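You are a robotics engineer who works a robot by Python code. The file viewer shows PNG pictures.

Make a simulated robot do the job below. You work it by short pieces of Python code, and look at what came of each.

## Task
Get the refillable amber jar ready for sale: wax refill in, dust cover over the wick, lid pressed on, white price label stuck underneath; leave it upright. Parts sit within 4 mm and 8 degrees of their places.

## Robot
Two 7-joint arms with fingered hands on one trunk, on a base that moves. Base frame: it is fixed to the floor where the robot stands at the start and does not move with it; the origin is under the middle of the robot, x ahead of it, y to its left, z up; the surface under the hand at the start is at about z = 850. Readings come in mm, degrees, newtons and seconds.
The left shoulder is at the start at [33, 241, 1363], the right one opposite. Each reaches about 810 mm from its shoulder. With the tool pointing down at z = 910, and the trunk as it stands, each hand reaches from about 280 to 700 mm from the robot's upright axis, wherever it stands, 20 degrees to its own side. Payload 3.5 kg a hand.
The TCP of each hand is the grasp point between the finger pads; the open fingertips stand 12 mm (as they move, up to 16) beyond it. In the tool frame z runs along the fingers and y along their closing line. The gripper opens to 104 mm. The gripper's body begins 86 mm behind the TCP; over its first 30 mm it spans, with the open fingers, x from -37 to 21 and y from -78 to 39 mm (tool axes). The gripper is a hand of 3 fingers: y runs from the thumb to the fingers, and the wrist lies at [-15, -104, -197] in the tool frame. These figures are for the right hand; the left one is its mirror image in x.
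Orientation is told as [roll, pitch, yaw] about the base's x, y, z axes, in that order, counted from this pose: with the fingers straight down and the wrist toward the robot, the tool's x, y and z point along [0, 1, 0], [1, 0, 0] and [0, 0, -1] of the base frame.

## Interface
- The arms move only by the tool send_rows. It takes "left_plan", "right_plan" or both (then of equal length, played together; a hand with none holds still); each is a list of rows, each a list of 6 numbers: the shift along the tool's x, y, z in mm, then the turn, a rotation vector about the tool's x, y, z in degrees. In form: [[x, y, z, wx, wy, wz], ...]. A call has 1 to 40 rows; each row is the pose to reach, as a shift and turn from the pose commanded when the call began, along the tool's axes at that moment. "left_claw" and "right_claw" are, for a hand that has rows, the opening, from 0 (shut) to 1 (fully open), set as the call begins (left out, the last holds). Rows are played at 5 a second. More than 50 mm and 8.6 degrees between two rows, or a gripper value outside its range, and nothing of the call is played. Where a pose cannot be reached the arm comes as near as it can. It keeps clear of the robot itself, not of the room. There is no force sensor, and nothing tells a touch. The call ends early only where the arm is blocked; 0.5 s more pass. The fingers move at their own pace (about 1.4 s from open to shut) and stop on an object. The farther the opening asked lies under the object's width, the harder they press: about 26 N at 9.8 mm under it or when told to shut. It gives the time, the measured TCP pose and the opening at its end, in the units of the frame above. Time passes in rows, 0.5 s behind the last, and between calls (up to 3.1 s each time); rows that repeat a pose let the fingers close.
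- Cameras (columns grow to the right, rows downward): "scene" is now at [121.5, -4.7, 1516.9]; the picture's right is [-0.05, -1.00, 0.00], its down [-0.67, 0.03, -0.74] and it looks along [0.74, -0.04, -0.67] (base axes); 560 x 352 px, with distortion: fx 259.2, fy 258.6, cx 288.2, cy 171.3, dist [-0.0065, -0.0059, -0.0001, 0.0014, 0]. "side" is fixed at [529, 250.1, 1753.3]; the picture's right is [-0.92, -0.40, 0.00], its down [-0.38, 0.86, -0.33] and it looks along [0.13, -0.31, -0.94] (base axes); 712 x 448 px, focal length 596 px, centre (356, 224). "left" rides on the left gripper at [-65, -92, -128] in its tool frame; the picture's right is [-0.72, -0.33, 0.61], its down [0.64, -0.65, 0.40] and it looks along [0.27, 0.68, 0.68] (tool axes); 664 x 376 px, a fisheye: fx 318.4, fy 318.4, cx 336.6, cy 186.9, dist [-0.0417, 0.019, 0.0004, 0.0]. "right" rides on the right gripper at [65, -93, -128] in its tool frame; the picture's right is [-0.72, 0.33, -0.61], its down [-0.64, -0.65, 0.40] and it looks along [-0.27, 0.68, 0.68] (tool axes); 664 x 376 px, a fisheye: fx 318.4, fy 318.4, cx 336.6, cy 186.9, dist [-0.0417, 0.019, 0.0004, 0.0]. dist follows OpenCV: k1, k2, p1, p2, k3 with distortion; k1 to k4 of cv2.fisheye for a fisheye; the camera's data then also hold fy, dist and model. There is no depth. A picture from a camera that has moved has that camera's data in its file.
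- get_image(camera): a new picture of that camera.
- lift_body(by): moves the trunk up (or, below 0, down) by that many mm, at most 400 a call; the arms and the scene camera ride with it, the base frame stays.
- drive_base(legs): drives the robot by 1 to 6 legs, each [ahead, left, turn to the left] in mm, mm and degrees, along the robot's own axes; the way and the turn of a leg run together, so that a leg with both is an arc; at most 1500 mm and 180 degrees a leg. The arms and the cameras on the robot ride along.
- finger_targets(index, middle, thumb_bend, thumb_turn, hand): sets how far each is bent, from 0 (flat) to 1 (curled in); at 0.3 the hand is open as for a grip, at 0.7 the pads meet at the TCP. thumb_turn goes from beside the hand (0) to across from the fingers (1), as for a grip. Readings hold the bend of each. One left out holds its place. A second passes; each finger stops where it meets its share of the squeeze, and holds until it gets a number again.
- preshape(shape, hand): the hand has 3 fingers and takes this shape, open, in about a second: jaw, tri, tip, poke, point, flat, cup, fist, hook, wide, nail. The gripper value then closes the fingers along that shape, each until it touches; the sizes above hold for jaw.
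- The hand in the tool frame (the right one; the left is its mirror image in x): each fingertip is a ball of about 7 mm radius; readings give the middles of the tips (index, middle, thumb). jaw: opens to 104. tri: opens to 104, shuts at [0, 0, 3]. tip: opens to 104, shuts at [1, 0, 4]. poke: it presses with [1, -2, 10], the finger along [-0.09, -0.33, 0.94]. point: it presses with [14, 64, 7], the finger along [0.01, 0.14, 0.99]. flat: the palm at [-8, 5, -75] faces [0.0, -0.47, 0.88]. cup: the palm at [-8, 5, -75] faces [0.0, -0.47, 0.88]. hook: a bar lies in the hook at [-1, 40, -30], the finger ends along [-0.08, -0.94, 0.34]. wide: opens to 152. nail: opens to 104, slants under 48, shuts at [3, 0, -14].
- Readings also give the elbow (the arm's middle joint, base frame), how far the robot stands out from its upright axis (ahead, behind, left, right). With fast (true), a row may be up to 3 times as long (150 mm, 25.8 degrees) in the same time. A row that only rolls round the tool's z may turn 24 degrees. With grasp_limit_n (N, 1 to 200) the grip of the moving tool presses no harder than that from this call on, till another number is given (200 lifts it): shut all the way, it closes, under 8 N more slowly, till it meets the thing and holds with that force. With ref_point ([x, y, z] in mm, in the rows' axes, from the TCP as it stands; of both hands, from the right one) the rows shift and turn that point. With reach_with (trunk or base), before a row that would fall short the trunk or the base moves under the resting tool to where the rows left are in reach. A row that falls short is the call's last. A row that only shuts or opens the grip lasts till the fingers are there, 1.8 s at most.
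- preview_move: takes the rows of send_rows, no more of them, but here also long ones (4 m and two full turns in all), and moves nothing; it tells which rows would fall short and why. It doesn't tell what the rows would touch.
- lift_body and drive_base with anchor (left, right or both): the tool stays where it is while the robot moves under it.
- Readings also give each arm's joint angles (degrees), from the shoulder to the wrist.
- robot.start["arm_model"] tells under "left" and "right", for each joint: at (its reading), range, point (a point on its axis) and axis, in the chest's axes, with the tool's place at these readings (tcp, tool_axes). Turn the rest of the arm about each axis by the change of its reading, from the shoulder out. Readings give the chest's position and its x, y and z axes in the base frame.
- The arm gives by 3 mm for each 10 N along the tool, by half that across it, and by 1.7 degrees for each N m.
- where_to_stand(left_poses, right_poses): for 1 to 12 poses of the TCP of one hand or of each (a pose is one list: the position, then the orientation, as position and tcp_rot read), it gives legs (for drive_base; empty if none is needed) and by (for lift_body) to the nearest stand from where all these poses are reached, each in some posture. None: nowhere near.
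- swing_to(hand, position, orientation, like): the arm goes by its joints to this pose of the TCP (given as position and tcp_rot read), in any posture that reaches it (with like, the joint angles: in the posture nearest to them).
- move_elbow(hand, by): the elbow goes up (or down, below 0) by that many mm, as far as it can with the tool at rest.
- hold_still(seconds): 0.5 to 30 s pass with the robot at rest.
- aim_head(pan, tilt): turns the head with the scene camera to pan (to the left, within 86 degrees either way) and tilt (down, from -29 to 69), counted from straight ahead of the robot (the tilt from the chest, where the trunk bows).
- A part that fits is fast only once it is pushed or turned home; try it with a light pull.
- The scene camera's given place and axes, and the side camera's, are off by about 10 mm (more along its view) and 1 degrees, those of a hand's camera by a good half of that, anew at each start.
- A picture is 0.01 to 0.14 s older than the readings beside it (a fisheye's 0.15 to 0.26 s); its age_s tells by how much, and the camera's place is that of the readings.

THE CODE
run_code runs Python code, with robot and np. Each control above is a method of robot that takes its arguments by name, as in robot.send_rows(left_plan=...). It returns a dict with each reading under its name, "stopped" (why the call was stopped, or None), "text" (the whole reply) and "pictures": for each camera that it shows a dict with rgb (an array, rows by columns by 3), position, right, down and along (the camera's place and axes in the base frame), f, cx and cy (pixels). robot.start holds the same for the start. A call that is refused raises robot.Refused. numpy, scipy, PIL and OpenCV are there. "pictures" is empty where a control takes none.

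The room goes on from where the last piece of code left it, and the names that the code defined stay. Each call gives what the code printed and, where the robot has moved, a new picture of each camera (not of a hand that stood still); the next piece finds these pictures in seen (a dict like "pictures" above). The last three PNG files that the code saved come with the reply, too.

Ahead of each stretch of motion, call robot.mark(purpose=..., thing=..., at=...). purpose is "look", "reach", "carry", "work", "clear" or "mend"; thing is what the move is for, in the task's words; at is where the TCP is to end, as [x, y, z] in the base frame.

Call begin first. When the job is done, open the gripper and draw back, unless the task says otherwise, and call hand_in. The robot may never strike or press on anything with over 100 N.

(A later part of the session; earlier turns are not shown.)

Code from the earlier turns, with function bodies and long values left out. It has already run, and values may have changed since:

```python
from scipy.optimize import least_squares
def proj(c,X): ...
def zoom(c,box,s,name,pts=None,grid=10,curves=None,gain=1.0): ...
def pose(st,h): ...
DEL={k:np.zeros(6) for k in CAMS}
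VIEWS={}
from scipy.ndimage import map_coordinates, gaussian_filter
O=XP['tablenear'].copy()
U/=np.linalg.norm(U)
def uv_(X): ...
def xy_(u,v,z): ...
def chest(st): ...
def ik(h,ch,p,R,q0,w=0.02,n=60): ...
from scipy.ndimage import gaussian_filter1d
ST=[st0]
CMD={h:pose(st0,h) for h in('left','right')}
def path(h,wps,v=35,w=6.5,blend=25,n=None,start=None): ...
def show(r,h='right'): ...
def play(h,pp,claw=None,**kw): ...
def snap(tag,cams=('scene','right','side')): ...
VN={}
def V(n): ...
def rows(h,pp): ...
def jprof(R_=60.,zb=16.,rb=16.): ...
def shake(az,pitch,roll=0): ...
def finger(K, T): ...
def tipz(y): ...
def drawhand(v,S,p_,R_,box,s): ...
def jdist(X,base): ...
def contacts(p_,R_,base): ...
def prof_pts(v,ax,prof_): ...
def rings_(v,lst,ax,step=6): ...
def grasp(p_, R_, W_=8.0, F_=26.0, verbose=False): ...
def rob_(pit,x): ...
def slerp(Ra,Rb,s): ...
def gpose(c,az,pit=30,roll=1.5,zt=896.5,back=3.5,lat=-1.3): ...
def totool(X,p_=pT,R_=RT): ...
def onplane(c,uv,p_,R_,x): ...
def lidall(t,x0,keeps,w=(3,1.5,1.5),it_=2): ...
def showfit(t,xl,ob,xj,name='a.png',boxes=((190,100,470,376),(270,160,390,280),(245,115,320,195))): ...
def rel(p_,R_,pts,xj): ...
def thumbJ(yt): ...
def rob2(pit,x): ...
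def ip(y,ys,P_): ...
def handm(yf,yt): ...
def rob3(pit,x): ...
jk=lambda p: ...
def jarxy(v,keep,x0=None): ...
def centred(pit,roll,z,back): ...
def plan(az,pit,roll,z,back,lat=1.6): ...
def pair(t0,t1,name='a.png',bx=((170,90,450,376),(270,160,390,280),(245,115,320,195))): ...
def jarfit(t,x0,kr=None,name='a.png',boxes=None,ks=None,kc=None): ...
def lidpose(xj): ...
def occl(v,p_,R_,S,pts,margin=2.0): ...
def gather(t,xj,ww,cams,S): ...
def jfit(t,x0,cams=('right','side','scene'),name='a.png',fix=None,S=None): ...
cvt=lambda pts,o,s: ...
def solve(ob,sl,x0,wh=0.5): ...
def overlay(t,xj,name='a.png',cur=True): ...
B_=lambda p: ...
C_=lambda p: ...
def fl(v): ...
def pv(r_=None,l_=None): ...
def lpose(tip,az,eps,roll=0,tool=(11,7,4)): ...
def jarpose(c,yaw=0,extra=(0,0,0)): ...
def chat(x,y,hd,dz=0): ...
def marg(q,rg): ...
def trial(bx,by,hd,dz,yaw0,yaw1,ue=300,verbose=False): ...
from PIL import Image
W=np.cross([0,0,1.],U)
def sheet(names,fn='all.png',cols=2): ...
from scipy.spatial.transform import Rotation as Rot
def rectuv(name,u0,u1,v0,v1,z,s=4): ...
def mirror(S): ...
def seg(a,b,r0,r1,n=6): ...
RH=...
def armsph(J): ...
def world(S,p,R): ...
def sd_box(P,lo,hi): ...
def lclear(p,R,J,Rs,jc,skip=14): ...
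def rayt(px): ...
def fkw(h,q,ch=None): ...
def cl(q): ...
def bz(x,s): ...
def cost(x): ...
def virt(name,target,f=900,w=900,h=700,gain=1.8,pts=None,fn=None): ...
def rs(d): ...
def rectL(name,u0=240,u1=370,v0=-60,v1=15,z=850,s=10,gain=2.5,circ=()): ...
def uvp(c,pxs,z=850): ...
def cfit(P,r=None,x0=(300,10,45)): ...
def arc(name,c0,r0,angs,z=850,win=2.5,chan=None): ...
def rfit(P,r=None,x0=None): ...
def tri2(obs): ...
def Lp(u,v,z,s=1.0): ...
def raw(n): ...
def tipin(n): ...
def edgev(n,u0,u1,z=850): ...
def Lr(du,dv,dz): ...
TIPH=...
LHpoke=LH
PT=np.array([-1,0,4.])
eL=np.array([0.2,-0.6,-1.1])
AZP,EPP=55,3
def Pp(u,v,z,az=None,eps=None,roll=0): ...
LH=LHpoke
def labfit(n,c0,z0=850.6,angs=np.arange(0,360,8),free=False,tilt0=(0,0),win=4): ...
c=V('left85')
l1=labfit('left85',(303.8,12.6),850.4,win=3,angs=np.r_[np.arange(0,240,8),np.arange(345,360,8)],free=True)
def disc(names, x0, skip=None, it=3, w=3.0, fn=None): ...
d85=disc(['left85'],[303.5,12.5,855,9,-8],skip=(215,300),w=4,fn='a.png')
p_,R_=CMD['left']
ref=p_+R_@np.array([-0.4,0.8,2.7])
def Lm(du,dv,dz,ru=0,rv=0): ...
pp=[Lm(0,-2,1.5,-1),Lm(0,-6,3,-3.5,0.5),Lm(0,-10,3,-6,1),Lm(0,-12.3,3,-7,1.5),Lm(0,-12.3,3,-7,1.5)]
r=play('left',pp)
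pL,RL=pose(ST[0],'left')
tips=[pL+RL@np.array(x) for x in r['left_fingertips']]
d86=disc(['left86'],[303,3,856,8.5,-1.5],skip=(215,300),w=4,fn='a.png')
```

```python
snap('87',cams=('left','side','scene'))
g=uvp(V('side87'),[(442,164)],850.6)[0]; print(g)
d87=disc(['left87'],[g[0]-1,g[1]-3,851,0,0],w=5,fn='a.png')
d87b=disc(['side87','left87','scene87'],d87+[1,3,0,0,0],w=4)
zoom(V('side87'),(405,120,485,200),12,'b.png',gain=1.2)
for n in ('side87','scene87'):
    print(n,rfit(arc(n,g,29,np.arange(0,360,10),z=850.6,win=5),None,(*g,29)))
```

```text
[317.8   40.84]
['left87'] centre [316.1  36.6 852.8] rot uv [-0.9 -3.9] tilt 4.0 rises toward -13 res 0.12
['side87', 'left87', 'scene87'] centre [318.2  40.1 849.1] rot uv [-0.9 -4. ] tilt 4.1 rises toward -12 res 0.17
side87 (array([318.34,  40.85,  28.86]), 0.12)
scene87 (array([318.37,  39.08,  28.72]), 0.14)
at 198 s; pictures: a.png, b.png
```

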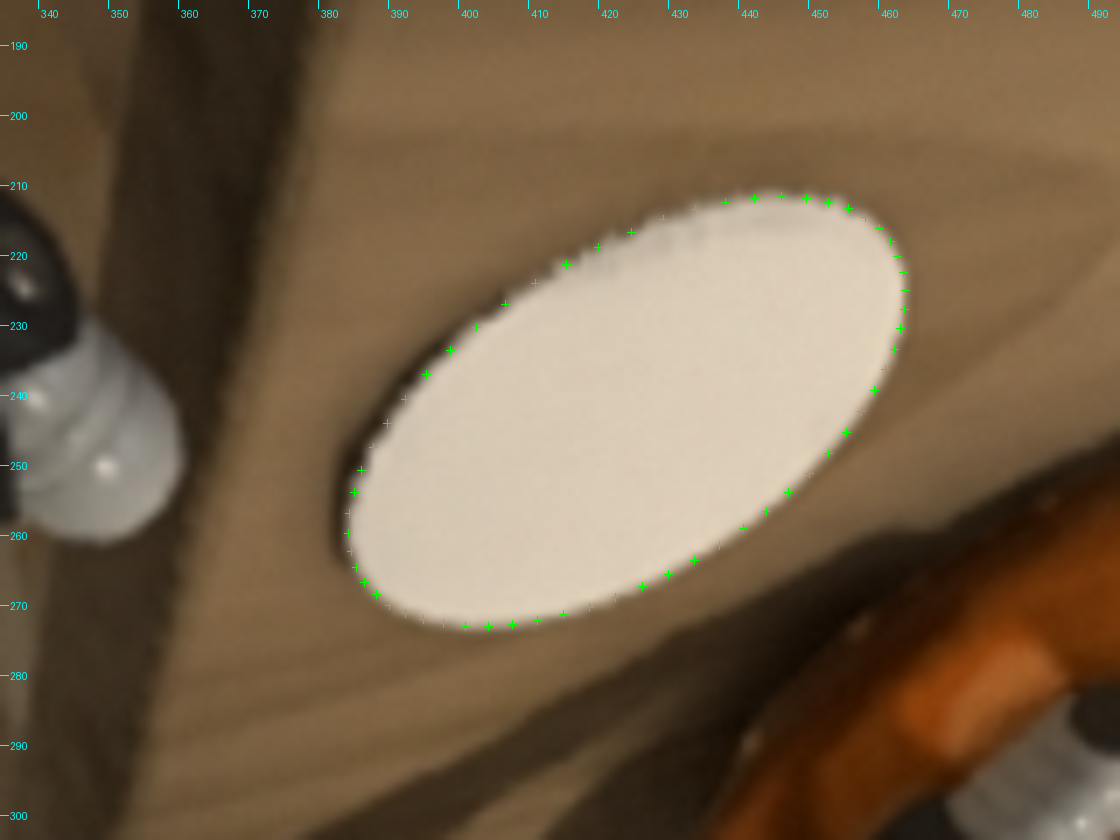

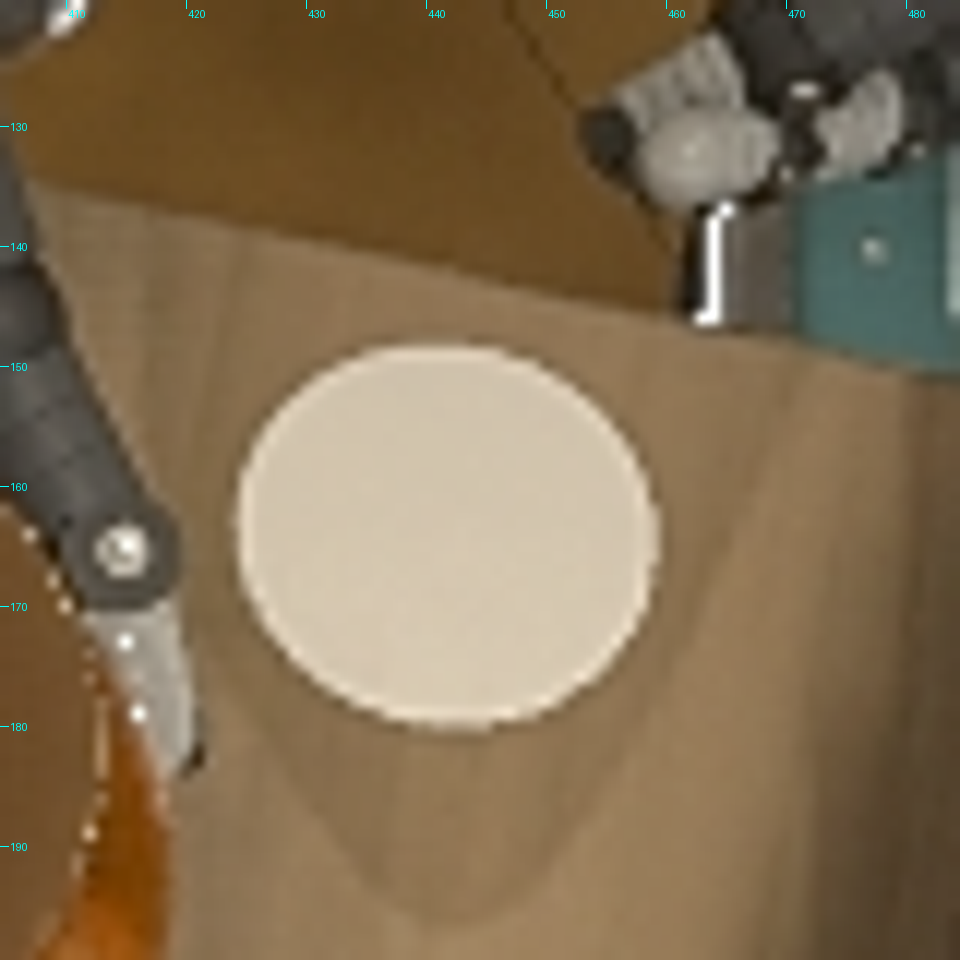

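```python
import inspect
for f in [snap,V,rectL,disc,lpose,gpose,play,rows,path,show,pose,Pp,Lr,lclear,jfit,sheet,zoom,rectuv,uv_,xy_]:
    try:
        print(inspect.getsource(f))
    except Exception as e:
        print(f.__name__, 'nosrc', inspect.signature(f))
```

```text
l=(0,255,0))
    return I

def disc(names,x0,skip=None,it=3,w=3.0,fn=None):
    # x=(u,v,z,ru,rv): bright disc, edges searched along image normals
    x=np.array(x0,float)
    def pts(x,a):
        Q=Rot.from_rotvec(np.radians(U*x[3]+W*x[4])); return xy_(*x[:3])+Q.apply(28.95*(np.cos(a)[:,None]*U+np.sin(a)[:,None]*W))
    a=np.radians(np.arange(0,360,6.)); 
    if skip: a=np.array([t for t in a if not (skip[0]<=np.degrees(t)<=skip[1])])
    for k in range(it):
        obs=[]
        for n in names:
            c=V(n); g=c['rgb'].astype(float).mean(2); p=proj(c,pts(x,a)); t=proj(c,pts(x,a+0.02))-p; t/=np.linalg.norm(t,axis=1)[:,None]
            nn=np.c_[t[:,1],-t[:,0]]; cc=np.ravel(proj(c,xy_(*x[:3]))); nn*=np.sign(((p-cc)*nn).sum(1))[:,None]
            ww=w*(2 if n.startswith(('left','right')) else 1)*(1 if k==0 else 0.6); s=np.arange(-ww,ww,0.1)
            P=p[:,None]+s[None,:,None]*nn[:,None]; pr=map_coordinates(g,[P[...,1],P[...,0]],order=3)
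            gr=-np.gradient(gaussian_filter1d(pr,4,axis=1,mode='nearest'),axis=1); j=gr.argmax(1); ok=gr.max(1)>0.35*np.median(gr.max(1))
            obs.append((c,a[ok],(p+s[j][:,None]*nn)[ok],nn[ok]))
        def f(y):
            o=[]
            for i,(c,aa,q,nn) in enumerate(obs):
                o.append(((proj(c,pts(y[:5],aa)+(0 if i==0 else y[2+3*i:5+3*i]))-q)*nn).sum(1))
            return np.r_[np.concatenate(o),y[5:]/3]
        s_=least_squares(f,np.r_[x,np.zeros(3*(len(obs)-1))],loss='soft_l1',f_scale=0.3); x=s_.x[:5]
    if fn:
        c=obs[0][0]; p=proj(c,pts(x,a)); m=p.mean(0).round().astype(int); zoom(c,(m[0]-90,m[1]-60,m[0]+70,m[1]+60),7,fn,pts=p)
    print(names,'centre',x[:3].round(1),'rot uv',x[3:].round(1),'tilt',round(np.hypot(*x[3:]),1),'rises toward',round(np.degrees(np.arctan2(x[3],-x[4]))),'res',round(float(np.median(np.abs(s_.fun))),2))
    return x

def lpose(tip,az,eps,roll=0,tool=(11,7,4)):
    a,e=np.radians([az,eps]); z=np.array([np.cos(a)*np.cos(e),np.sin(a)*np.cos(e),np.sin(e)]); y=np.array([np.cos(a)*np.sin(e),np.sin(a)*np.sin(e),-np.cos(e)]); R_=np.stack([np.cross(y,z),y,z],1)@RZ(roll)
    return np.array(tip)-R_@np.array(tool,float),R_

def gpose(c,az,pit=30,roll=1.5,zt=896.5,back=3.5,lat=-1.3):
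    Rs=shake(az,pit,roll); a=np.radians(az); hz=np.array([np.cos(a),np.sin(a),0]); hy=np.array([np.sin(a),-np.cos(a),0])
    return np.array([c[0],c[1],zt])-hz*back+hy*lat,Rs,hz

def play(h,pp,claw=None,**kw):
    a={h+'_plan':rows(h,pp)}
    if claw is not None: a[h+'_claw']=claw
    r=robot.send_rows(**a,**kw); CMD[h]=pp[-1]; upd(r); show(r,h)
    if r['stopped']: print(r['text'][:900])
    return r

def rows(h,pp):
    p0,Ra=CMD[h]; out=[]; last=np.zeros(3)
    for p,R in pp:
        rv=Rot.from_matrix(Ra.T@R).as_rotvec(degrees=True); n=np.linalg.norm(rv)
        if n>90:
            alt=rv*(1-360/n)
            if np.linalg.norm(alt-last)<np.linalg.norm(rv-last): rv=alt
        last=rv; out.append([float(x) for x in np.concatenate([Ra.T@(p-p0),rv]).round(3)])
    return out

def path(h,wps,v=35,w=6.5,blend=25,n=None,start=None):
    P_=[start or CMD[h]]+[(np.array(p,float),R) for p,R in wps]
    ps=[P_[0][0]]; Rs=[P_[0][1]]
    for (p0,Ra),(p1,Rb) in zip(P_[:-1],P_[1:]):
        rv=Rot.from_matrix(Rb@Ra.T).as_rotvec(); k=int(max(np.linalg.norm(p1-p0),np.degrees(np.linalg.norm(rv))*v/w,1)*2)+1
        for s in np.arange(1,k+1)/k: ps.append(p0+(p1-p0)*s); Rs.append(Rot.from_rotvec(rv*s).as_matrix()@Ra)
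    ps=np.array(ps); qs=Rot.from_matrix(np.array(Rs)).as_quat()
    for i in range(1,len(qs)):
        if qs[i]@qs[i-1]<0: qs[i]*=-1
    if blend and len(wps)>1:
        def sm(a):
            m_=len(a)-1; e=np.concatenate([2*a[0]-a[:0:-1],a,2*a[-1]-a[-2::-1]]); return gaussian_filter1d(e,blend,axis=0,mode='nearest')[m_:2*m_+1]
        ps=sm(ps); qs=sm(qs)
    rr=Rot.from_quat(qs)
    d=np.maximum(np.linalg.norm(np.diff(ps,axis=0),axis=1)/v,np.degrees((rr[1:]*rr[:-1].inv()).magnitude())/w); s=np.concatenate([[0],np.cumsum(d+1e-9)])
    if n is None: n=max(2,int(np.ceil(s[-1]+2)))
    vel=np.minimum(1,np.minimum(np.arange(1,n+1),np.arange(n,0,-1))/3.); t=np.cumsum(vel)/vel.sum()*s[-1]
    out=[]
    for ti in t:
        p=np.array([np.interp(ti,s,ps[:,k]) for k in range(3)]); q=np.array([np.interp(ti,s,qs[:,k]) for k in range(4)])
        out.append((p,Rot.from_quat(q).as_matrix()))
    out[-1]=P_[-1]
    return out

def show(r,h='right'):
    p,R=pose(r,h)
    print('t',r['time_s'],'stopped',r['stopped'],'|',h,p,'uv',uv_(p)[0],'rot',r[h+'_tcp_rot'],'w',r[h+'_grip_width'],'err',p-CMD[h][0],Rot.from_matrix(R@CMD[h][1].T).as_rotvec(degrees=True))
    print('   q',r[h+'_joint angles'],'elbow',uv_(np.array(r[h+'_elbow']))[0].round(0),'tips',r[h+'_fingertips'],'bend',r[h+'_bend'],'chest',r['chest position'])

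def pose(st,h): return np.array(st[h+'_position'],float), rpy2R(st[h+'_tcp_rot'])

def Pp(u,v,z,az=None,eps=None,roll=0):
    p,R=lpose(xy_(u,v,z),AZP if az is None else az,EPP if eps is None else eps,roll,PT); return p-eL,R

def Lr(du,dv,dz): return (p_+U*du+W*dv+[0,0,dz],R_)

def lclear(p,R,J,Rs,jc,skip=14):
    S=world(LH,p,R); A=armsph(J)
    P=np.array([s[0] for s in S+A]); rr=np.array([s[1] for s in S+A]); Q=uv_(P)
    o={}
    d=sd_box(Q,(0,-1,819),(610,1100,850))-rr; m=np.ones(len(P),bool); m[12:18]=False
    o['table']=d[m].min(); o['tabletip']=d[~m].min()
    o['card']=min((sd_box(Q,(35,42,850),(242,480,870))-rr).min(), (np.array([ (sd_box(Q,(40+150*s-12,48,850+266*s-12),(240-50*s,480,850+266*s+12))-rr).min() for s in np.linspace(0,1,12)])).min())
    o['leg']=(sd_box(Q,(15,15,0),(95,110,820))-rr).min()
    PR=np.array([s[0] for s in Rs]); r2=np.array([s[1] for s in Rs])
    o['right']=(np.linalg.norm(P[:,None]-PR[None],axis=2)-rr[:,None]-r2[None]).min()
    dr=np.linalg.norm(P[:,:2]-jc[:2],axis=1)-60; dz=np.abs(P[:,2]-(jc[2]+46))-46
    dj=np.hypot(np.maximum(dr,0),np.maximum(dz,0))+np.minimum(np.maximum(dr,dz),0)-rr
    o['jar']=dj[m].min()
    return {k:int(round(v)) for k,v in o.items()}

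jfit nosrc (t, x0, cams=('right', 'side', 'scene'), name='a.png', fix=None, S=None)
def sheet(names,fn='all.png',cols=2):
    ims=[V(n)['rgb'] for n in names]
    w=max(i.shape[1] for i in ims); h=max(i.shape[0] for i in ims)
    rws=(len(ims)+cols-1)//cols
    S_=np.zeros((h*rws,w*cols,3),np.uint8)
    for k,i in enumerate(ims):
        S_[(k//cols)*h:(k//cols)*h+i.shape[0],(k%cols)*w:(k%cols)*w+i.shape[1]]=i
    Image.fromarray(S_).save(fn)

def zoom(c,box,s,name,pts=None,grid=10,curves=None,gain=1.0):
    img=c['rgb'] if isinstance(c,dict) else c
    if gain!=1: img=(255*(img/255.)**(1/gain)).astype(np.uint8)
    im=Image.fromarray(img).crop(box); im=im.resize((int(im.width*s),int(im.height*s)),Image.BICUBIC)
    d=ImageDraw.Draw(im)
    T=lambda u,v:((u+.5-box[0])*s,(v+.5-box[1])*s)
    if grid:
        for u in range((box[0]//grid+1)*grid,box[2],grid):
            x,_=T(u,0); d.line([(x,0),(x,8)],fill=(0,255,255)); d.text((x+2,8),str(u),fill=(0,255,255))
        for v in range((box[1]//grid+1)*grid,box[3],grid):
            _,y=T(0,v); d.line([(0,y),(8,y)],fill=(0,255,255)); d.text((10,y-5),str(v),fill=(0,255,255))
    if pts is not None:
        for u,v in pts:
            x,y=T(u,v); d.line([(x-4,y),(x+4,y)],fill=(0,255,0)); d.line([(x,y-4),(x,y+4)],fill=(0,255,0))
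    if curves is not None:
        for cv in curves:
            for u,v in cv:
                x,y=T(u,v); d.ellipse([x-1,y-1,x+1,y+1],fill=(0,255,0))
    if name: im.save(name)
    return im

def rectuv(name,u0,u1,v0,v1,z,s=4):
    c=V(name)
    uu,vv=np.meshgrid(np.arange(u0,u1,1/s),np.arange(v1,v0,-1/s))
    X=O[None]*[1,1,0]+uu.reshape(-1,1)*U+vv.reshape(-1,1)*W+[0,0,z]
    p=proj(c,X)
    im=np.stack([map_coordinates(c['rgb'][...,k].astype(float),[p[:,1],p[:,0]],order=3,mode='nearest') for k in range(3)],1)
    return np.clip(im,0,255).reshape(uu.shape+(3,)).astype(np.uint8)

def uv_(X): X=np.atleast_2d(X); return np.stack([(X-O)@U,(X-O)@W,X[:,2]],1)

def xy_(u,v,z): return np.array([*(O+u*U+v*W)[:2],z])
at 198 s; pictures: none, as the robot has not moved
```

```python
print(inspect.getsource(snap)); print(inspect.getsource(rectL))
snap('88')
sheet(['scene88','side88','left88','right88'])
x=disc(['left88','side88','scene88'],[318.3,40,850.6,0,0],fn='a.png')
print(robot.start['text'][:3000] if 'text' in robot.start else robot.start.keys())
```

```text
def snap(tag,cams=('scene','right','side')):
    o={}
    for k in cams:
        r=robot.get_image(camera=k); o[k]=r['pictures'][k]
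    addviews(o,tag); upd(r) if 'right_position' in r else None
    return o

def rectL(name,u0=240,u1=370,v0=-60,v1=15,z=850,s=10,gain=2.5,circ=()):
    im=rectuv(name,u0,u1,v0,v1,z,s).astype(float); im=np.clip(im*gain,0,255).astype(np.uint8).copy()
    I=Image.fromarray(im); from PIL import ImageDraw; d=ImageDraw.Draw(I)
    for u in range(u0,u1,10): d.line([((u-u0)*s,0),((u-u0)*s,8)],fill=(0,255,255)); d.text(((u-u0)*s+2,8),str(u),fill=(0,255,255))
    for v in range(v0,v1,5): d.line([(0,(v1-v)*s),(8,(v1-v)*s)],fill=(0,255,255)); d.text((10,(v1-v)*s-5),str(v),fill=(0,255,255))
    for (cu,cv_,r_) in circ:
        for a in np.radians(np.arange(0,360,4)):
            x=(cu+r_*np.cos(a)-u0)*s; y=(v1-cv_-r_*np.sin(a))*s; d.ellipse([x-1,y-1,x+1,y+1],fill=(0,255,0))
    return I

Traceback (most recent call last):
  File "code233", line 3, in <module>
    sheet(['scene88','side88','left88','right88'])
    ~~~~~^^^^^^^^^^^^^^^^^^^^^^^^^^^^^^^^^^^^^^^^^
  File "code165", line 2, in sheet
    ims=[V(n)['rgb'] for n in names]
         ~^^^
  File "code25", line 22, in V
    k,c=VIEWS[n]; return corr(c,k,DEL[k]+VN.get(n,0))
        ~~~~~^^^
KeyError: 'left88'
at 198 s; pictures: none, as the robot has not moved
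```

```python
snap('88',('scene','right','side','left'))
sheet(['scene88','side88','left88','right88'])
x=disc(['left88','side88','scene88'],[318.3,40,850.6,0,0],fn='a.png')
print(robot.start['text'][:3000] if 'text' in robot.start else robot.start.keys())
```

```text
['left88', 'side88', 'scene88'] centre [316.3  36.7 852.7] rot uv [-0.8 -3.8] tilt 3.9 rises toward -12 res 0.19
time_s: 0.0
left_position: [387.1, 134.5, 1107.8]
left_tcp_rot: [0.0, -0.1, 0.0]
left_grip_width: 103.7
left_shape: jaw
left_bend: [0.3, 0.3, 0.3, 0.97]
left_fingertips: [[-6.7, 58.0, 3.2], [10.9, 58.9, 3.5], [-0.1, -59.2, 1.2]]
left_joint angles: [16.6, -2.2, -20.7, 136.0, -10.8, -115.1, 13.9]
left_elbow: [132.0, 217.0, 1080.6]
right_position: [444.8, -226.7, 1134.4]
right_tcp_rot: [0.0, 0.0, 0.0]
right_grip_width: 103.4
right_shape: jaw
right_bend: [0.3, 0.3, 0.3, 0.97]
right_fingertips: [[6.0, 58.0, 3.1], [-11.3, 59.4, 4.4], [0.1, -58.3, 2.3]]
right_joint angles: [27.4, 14.8, -8.5, 127.4, 13.7, -112.8, 17.0]
right_elbow: [183.1, -314.9, 1109.3]
trunk travel left (down, up): [-458.0, 296.0]
robot x, y, heading: [4.0, 1.1, -0.1]
stands out: [521.0, 240.0, 296.0, 373.0]
chest position: [13.5, 0.8, 1363.8]
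chest axes: [[0.9994, 0.0, -0.0359], [0.0, 1.0, 0.0], [0.0359, 0.0, 0.9994]]
head pan, tilt: [-2.9, 42.0]
at 198 s; pictures: all.png, a.png
```

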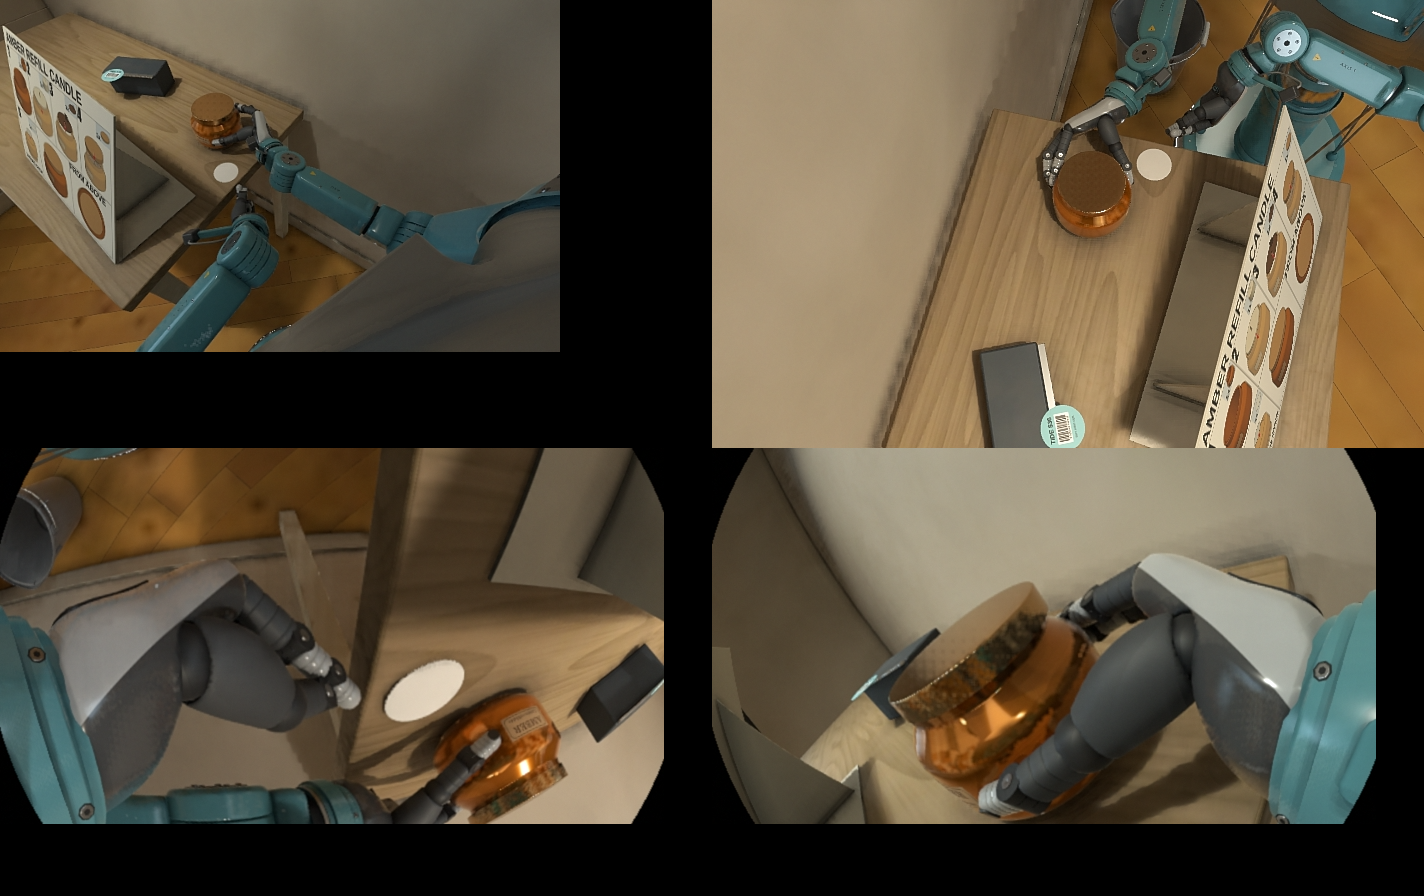

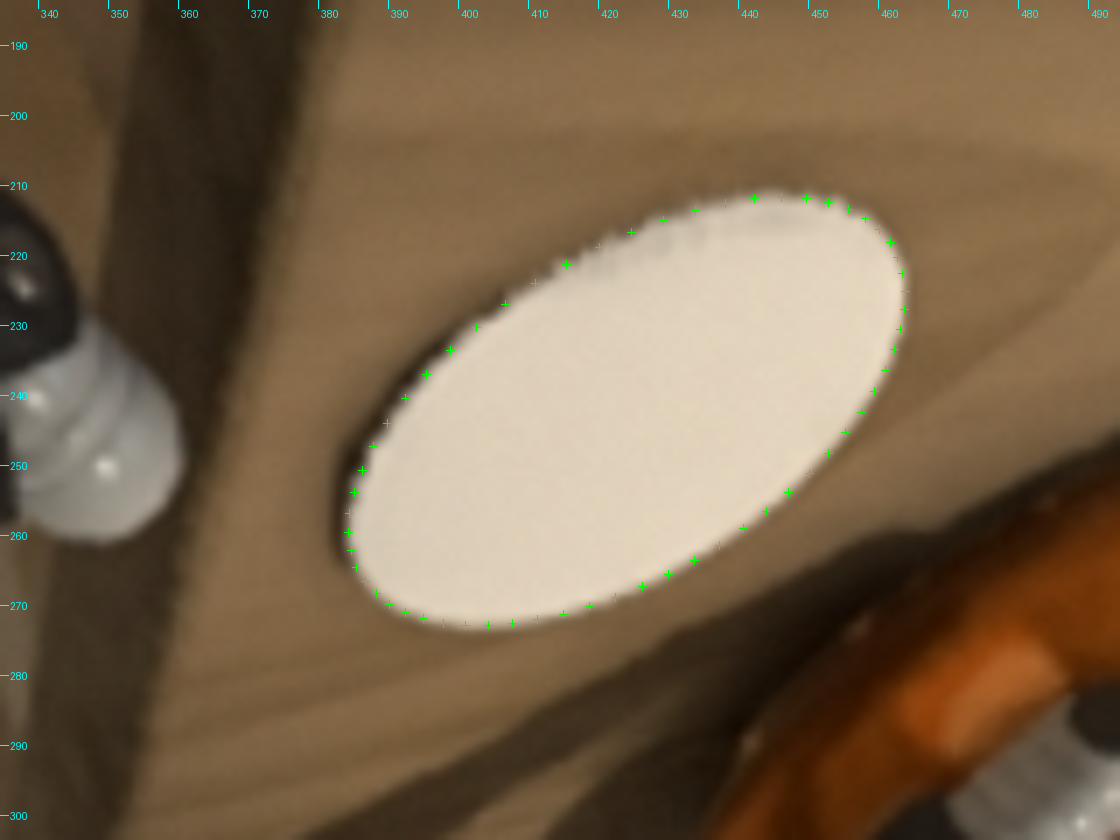

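```python
print([k for k in VIEWS if k[-2:].isdigit() and int(k[-2:])>=70])
for n in ['left87','left88','scene88','side88','scene87','side87']:
    try: disc([n],[318,39,851,0,0])
    except Exception as e: print(n,e)
a=VIEWS['left87'][1]['rgb'].astype(int); b=VIEWS['left88'][1]['rgb'].astype(int); print(np.abs(a-b).mean(), np.abs(a-b)[200:280,370:470].max())
print({k:(v if not hasattr(v,'shape') or v.size<10 else v.shape) for k,v in VIEWS['left88'][1].items()})
c=V('side88'); p=np.ravel(proj(c,xy_(318,40,850))).round().astype(int)
i1=zoom(c,(p[0]-30,p[1]-30,p[0]+30,p[1]+30),10,None,gain=1.3)
c=V('scene88'); p=np.ravel(proj(c,xy_(318,40,850))).round().astype(int)
i2=zoom(c,(p[0]-25,p[1]-25,p[0]+25,p[1]+25),12,None,gain=1.3)
I=Image.new('RGB',(1200,600)); I.paste(i1,(0,0)); I.paste(i2,(600,0)); I.save('b.png')
```

```text
['left70', 'right70', 'scene70', 'side70', 'left71', 'side71', 'scene71', 'right71', 'left72', 'side72', 'scene72', 'right72', 'left73', 'side73', 'scene73', 'right73', 'left74', 'side74', 'scene74', 'right74', 'left75', 'side75', 'scene75', 'right75', 'left76', 'side76', 'scene76', 'right76', 'left77', 'side77', 'scene77', 'right77', 'left78', 'side78', 'scene78', 'right78', 'left79', 'side79', 'scene79', 'right79', 'left80', 'side80', 'scene80', 'right80', 'left81', 'side81', 'scene81', 'right81', 'left82', 'side82', 'scene82', 'left83', 'side83', 'scene83', 'left84', 'side84', 'scene84', 'left85', 'side85', 'scene85', 'left86', 'side86', 'scene86', 'left87', 'side87', 'scene87', 'scene88', 'right88', 'side88', 'left88']
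['left87'] centre [316.1  36.6 852.8] rot uv [-0.9 -3.9] tilt 4.0 rises toward -13 res 0.11
['left88'] centre [316.1  36.6 852.8] rot uv [-0.9 -3.9] tilt 4.0 rises toward -13 res 0.11
['scene88'] centre [319.9  41.3 847.1] rot uv [0.2 0. ] tilt 0.2 rises toward 100 res 0.1
['side88'] centre [318.3  40.7 850.3] rot uv [0.7 0.1] tilt 0.8 rises toward 97 res 0.05
['scene87'] centre [319.7  41.1 847.6] rot uv [0.1 0.1] tilt 0.1 rises toward 126 res 0.1
['side87'] centre [318.3  40.6 850.1] rot uv [0.7 0.1] tilt 0.7 rises toward 95 res 0.08
2.3690146223190633 10
{'position': array([ 437.5, -317.6,  947.4]), 'right': array([-0.25,  0.94,  0.25]), 'down': array([0.74, 0.02, 0.67]), 'along': array([ 0.63,  0.35, -0.7 ]), 'f': 318.4, 'cx': 336.6, 'cy': 186.9, 'fy': 318.4, 'dist': array([-0.04,  0.02,  0.  ,  0.  ]), 'model': 'fisheye', 'age_s': 0.213, 'rgb': (376, 664, 3)}
at 198 s; pictures: b.png
```

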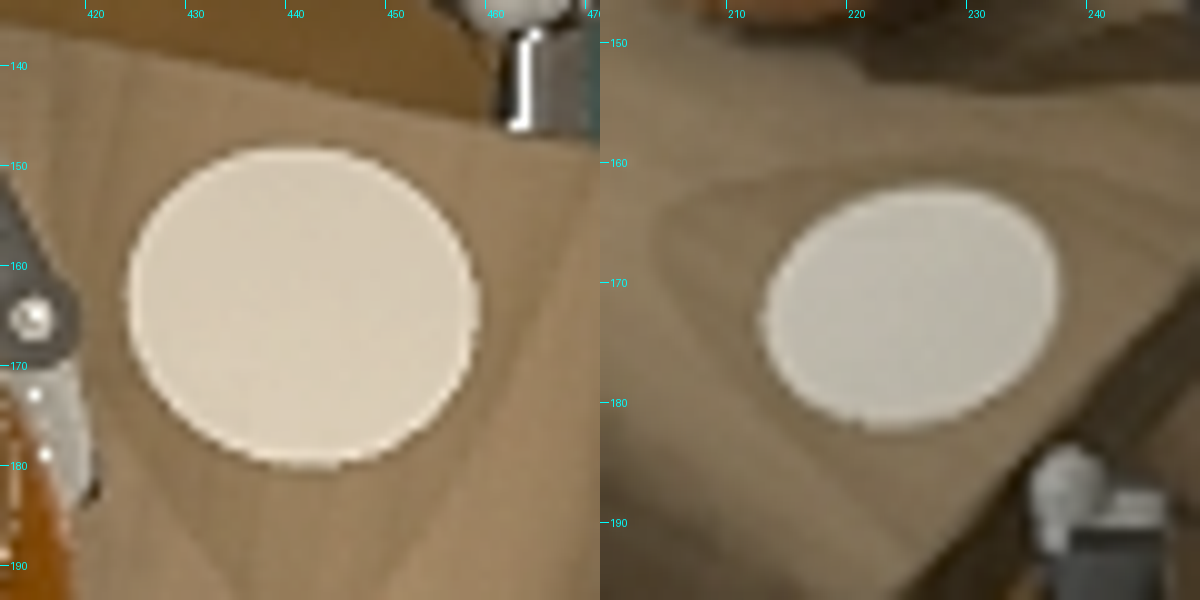

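```python
sheet(['left72','left75','left78','left81','scene72','side72'],'all.png')
for t in [70,72,75,78,81,84]:
    c=V('left%d'%t); print(t,uv_(c['position'])[0].round(0))
print(U,W,O, uv_(V('scene88')['position']), uv_(V('side88')['position']))
print(CMD['right'][0],uv_(CMD['right'][0]),CMD['left'][0],uv_(CMD['left'][0]))
print(len(RH),len(LH),len(LHpoke))
```

```text
70 [146. -20. 765.]
72 [151. -20. 756.]
75 [145. -21. 767.]
78 [150. -22. 758.]
81 [146. -29. 757.]
84 [157. -62. 938.]
[0.98 0.18 0.  ] [-0.18  0.98  0.  ] [ 269.26 -287.19  848.52] [[ 103.47 -278.72 1345.37]] [[ 353.68  476.62 1749.52]]
[ 659.17 -102.59  891.83] [[416.75 111.47 891.83]] [ 568.34 -256.09  855.7 ] [[299.79 -23.19 855.7 ]]
101 50 50
at 198 s; pictures: all.png
```

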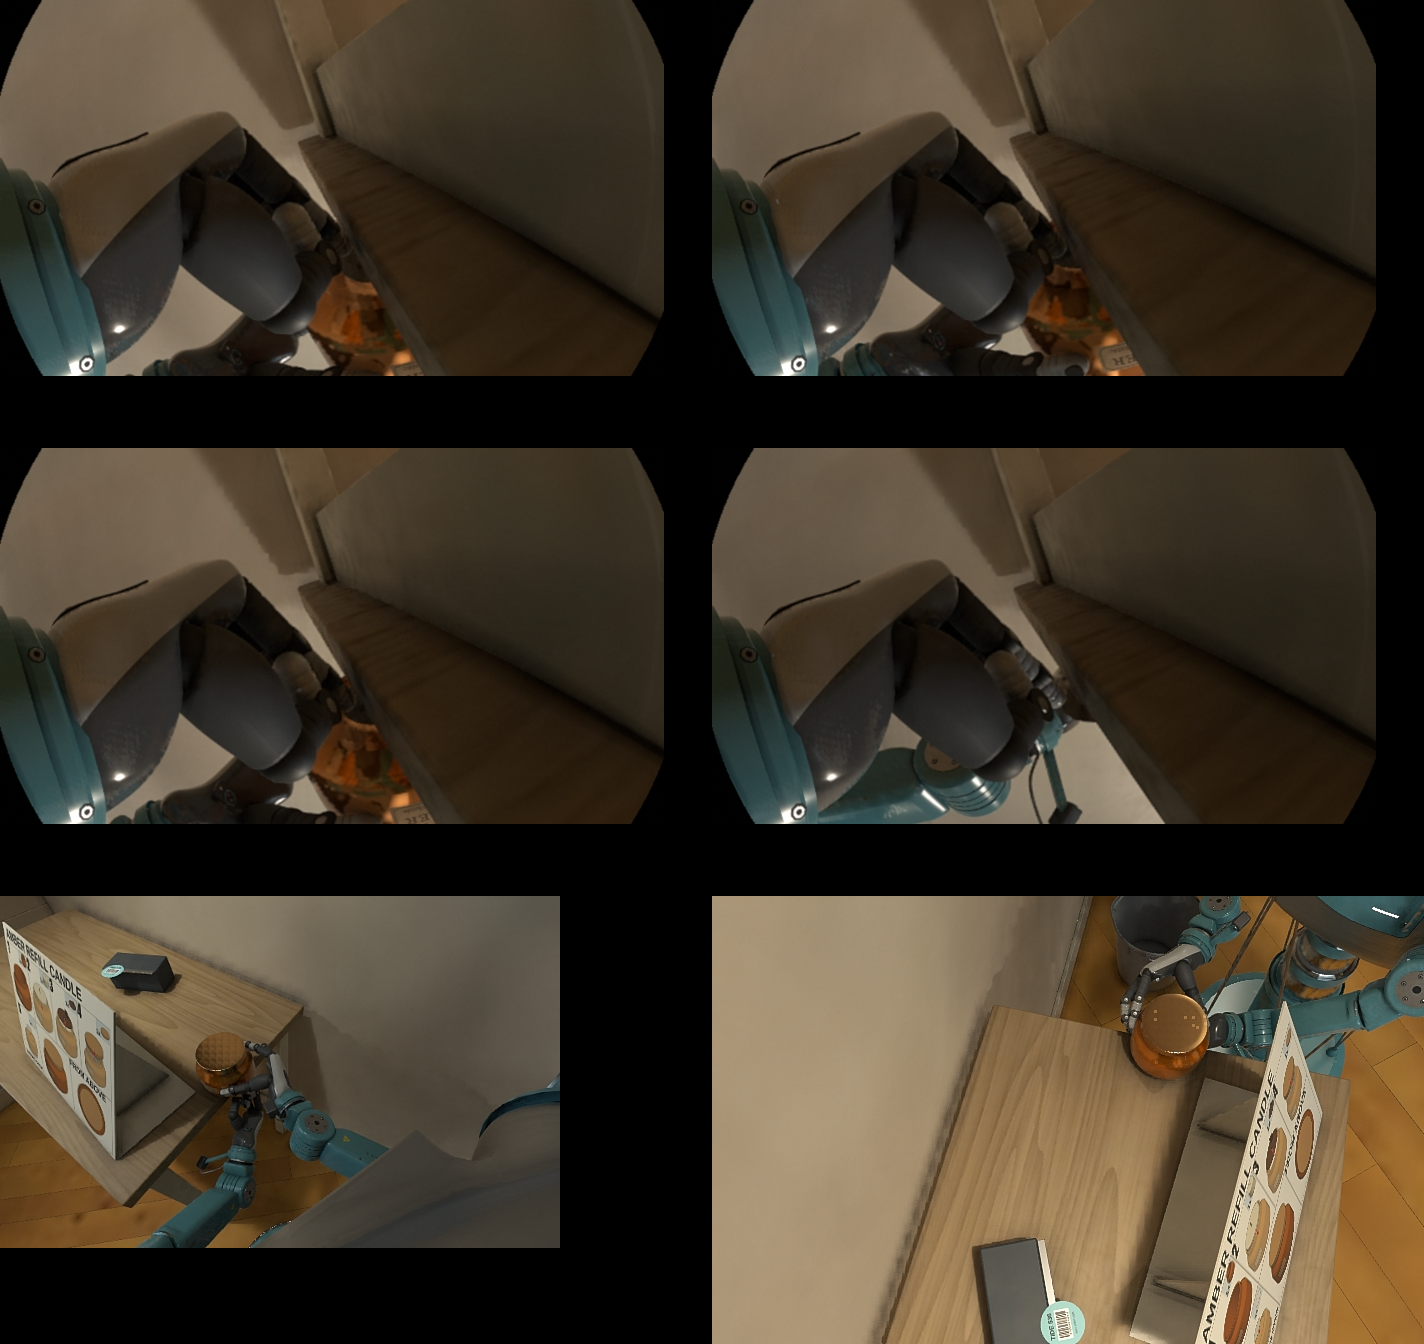

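```python
J0=xy_(408,135,850)
s=jfit(88,[J0[0],J0[1],850,0,0],name='a.png'); print(s)
zoom(V('left88'),(370,190,590,376),5,'b.png',gain=1.8)
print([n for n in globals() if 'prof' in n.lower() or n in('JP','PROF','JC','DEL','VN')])
print(DEL); print(VN)
```

```text
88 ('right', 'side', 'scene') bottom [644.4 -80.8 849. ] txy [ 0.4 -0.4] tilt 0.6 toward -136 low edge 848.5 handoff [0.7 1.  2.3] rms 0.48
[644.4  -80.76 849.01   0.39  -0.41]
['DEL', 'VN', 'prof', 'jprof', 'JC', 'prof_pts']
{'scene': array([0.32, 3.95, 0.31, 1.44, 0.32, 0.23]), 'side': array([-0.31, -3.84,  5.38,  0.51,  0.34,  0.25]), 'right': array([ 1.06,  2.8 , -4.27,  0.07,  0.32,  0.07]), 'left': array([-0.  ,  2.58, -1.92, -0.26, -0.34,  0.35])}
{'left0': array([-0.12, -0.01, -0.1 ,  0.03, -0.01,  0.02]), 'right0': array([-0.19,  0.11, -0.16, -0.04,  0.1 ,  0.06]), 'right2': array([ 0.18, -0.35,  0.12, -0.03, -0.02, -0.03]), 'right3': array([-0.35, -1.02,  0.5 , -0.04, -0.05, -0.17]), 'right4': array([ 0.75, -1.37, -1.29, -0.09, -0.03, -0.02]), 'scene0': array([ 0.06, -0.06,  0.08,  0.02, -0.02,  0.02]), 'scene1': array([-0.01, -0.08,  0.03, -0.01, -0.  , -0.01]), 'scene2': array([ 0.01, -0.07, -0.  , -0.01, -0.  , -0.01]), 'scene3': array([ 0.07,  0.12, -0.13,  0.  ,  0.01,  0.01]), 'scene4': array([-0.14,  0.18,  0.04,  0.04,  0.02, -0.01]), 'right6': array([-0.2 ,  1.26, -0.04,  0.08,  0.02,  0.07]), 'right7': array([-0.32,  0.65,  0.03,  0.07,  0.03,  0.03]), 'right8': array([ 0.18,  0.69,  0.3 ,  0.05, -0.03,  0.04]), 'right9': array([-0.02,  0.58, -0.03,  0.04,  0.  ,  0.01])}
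at 198 s; pictures: a.png, b.png
```

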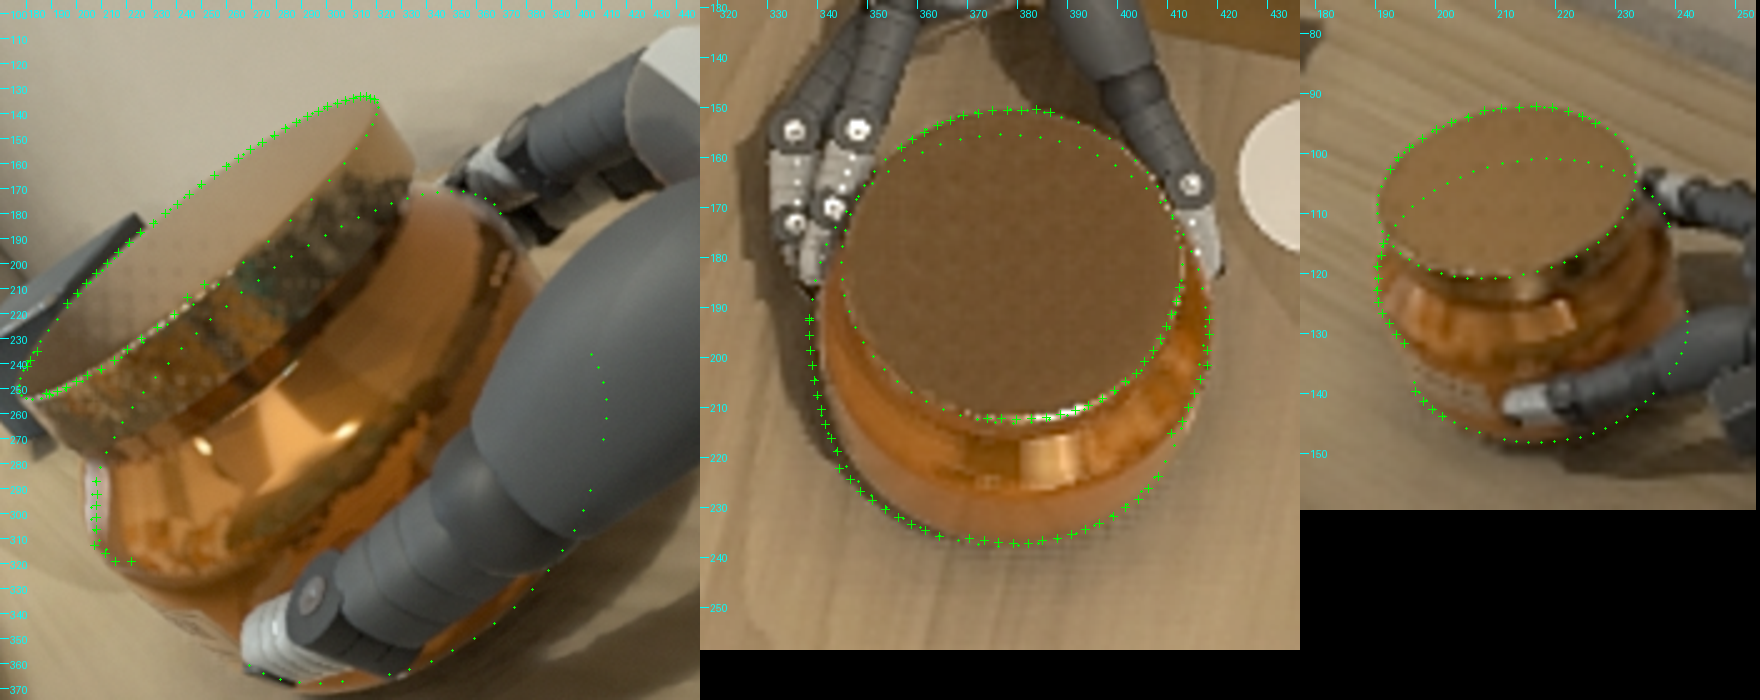

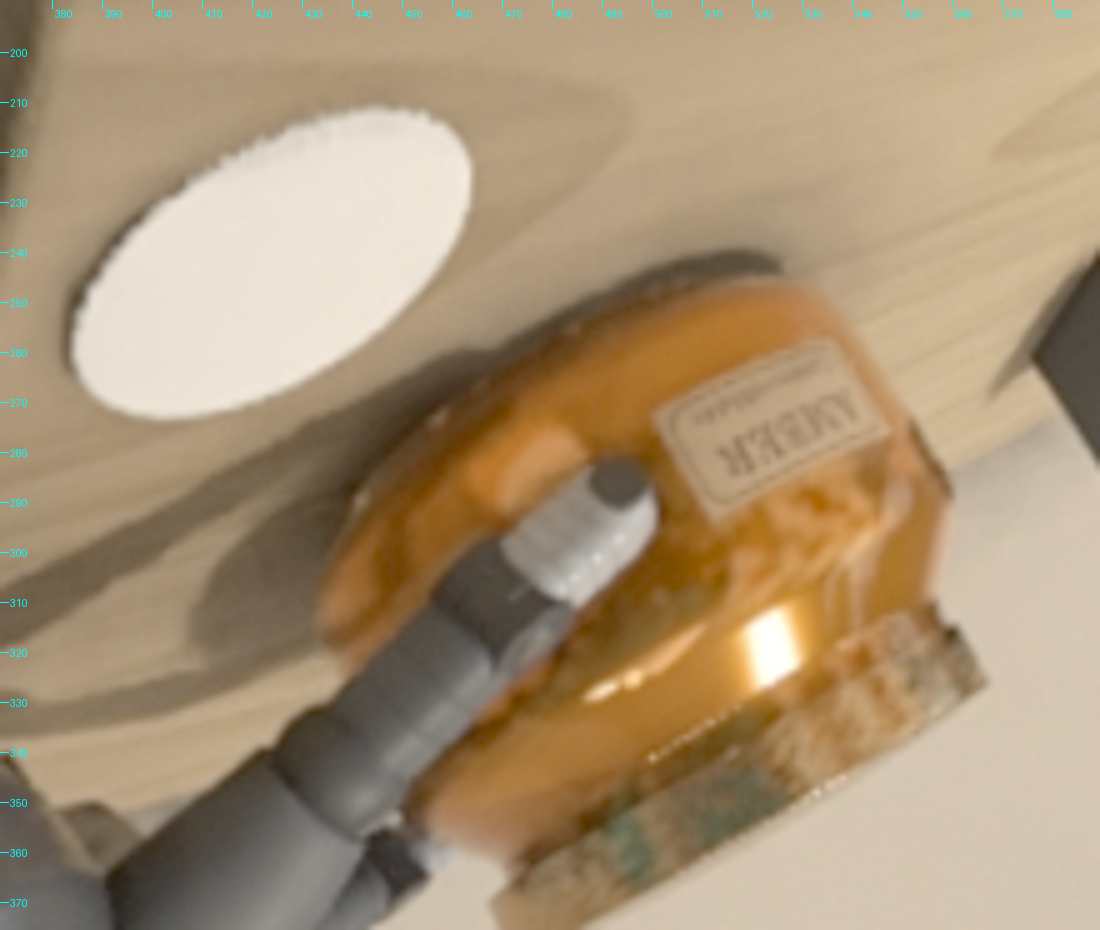

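```python
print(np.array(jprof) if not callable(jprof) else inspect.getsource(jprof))
print(ST[0].keys())
pR,RR=CMD['right']; JC=np.array([644.4,-80.8,850.]); print(uv_(JC))
offR=pR-JC
print(uv_(pR)-uv_(JC))
S=world(RH,pR,RR); Q=uv_(np.array([s[0] for s in S]))-uv_(JC)*[1,1,0]; rr=np.array([s[1] for s in S])
print('umin',(Q[:,0]-rr).min(),Q[(Q[:,0]-rr).argmin()],'zmin',(Q[:,2]-rr).min(),Q[(Q[:,2]-rr).argmin()])
print(np.c_[Q,rr][(Q[:,0]-rr)<-60].round(0))
```

```text
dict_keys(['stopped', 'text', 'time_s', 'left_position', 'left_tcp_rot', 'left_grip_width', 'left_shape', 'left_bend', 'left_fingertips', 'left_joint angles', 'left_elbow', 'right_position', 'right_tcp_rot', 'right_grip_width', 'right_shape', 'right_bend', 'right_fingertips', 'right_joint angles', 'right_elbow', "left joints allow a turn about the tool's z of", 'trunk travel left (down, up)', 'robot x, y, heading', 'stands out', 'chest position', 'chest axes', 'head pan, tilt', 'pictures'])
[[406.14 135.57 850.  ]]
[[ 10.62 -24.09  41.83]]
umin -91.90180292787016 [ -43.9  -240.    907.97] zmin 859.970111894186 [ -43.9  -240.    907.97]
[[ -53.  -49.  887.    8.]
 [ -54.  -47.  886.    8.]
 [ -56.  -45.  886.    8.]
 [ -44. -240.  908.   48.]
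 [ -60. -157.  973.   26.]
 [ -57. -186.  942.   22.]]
at 198 s; pictures: none, as the robot has not moved
```

```python
LHtip=mirror(TIPH); ch=chest(ST[0]); qL=np.array(ST[0]['left_joint angles'],float); qR=np.array(ST[0]['right_joint angles'],float)
print(qL,qR,AZP,EPP,PT,eL)
TIPL=[-1.8,-2.2,2.1]
def Rj(u,v,dz=0): return (xy_(u,v,850)+offR+[0,0,dz],RR)
def both(pl,pr,jc,shape,ql,qr):
    global LH
    LH=shape
    q1,e1,J1=ik('left',ch,*pl,ql); q2,e2,J2=ik('right',ch,*pr,qr)
    o=lclear(pl[0],pl[1],J1,world(RH,*pr)+armsph(J2),jc)
    return q1,q2,round(e1,1),round(e2,1),o
pl0=CMD['left']
for name,pl,shape in [('now',pl0,LHtip),('back',(pl0[0]-U*25-W*30,pl0[1]),LHtip),('back2',(pl0[0]-U*50-W*25+[0,0,-10],pl0[1]),LHtip),('back3',(pl0[0]-U*70-W*15+[0,0,-20],pl0[1]),LHtip),('poke',lpose(xy_(300,-30,815),60,49,-42,TIPL),LHpoke)]:
    for j in [(406,135.6),(337,119),(327.5,79),(319,40),(310,5)]:
        q1,q2,e1,e2,o=both(pl,Rj(*j),xy_(*j,850),shape,qL if name!='poke' else [33,-10,-92,32,-117,-64,8],qR)
        print(name,j,e1,e2,o,q2.round(0))
```

```text
[  27.4   -1.3  -70.2   95.5  -19.2  -69.9 -123.1] [ 16.6  15.6 -24.1  89.5 -52.  -24.2 149.3] 55 3 [-1.  0.  4.] [ 0.2 -0.6 -1.1]
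now (406, 135.6) 0.0 0.0 {'table': 22, 'tabletip': 13, 'card': 78, 'leg': 138, 'right': 49, 'jar': 119} [ 16.  15. -24.  89. -52. -24. 149.]
now (337, 119) 0.0 0.0 {'table': 22, 'tabletip': 13, 'card': 78, 'leg': 138, 'right': -9, 'jar': 75} [ 10.  10. -27.  96. -59. -30. 148.]
now (327.5, 79) 0.0 0.0 {'table': 22, 'tabletip': 13, 'card': 78, 'leg': 138, 'right': -1, 'jar': 34} [  3.  12. -27. 104. -61. -31. 148.]
now (319, 40) 0.0 0.0 {'table': 22, 'tabletip': 13, 'card': 78, 'leg': 138, 'right': -9, 'jar': -6} [ -5.  14. -26. 111. -64. -31. 149.]
now (310, 5) 0.0 0.0 {'table': 22, 'tabletip': 13, 'card': 78, 'leg': 138, 'right': -12, 'jar': -33} [-12.  15. -25. 116. -68. -30. 152.]
back (406, 135.6) 0.0 0.0 {'table': 46, 'tabletip': 43, 'card': 90, 'leg': 146, 'right': 51, 'jar': 158} [ 16.  15. -24.  89. -52. -24. 149.]
back (337, 119) 0.0 0.0 {'table': 46, 'tabletip': 43, 'card': 90, 'leg': 146, 'right': 6, 'jar': 111} [ 10.  10. -27.  96. -59. -30. 148.]
back (327.5, 79) 0.0 0.0 {'table': 46, 'tabletip': 43, 'card': 90, 'leg': 146, 'right': 9, 'jar': 70} [  3.  12. -27. 104. -61. -31. 148.]
back (319, 40) 0.0 0.0 {'table': 46, 'tabletip': 43, 'card': 90, 'leg': 146, 'right': 10, 'jar': 31} [ -5.  14. -26. 111. -64. -31. 149.]
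back (310, 5) 0.0 0.0 {'table': 46, 'tabletip': 43, 'card': 90, 'leg': 146, 'right': -8, 'jar': -4} [-12.  15. -25. 116. -68. -30. 152.]
back2 (406, 135.6) 0.0 0.0 {'table': 38, 'tabletip': 38, 'card': 79, 'leg': 131, 'right': 77, 'jar': 169} [ 16.  15. -24.  89. -52. -24. 149.]
back2 (337, 119) 0.0 0.0 {'table': 38, 'tabletip': 38, 'card': 79, 'leg': 131, 'right': 31, 'jar': 116} [ 10.  10. -27.  96. -59. -30. 148.]
back2 (327.5, 79) 0.0 0.0 {'table': 38, 'tabletip': 38, 'card': 79, 'leg': 131, 'right': 35, 'jar': 77} [  3.  12. -27. 104. -61. -31. 148.]
back2 (319, 40) 0.0 0.0 {'table': 38, 'tabletip': 38, 'card': 79, 'leg': 131, 'right': 24, 'jar': 40} [ -5.  14. -26. 111. -64. -31. 149.]
back2 (310, 5) 0.0 0.0 {'table': 38, 'tabletip': 38, 'card': 79, 'leg': 131, 'right': 6, 'jar': 8} [-12.  15. -25. 116. -68. -30. 152.]
back3 (406, 135.6) 0.0 0.0 {'table': 26, 'tabletip': 28, 'card': 68, 'leg': 114, 'right': 101, 'jar': 176} [ 16.  15. -24.  89. -52. -24. 149.]
back3 (337, 119) 0.0 0.0 {'table': 26, 'tabletip': 28, 'card': 68, 'leg': 114, 'right': 56, 'jar': 118} [ 10.  10. -27.  96. -59. -30. 148.]
back3 (327.5, 79) 0.0 0.0 {'table': 26, 'tabletip': 28, 'card': 68, 'leg': 114, 'right': 59, 'jar': 80} [  3.  12. -27. 104. -61. -31. 148.]
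back3 (319, 40) 0.0 0.0 {'table': 26, 'tabletip': 28, 'card': 68, 'leg': 114, 'right': 37, 'jar': 47} [ -5.  14. -26. 111. -64. -31. 149.]
back3 (310, 5) 0.0 0.0 {'table': 26, 'tabletip': 28, 'card': 68, 'leg': 114, 'right': 23, 'jar': 20} [-12.  15. -25. 116. -68. -30. 152.]
poke (406, 135.6) 5.3 0.0 {'table': 32, 'tabletip': 22, 'card': 89, 'leg': 52, 'right': 79, 'jar': 143} [ 16.  15. -24.  89. -52. -24. 149.]
poke (337, 119) 5.3 0.0 {'table': 32, 'tabletip': 22, 'card': 89, 'leg': 52, 'right': 51, 'jar': 104} [ 10.  10. -27.  96. -59. -30. 148.]
poke (327.5, 79) 5.3 0.0 {'table': 32, 'tabletip': 22, 'card': 89, 'leg': 52, 'right': 64, 'jar': 69} [  3.  12. -27. 104. -61. -31. 148.]
poke (319, 40) 5.3 0.0 {'table': 32, 'tabletip': 22, 'card': 89, 'leg': 52, 'right': 63, 'jar': 45} [ -5.  14. -26. 111. -64. -31. 149.]
poke (310, 5) 5.3 0.0 {'table': 32, 'tabletip': 22, 'card': 89, 'leg': 52, 'right': 62, 'jar': 33} [-12.  15. -25. 116. -68. -30. 152.]
at 198 s; pictures: none, as the robot has not moved
```

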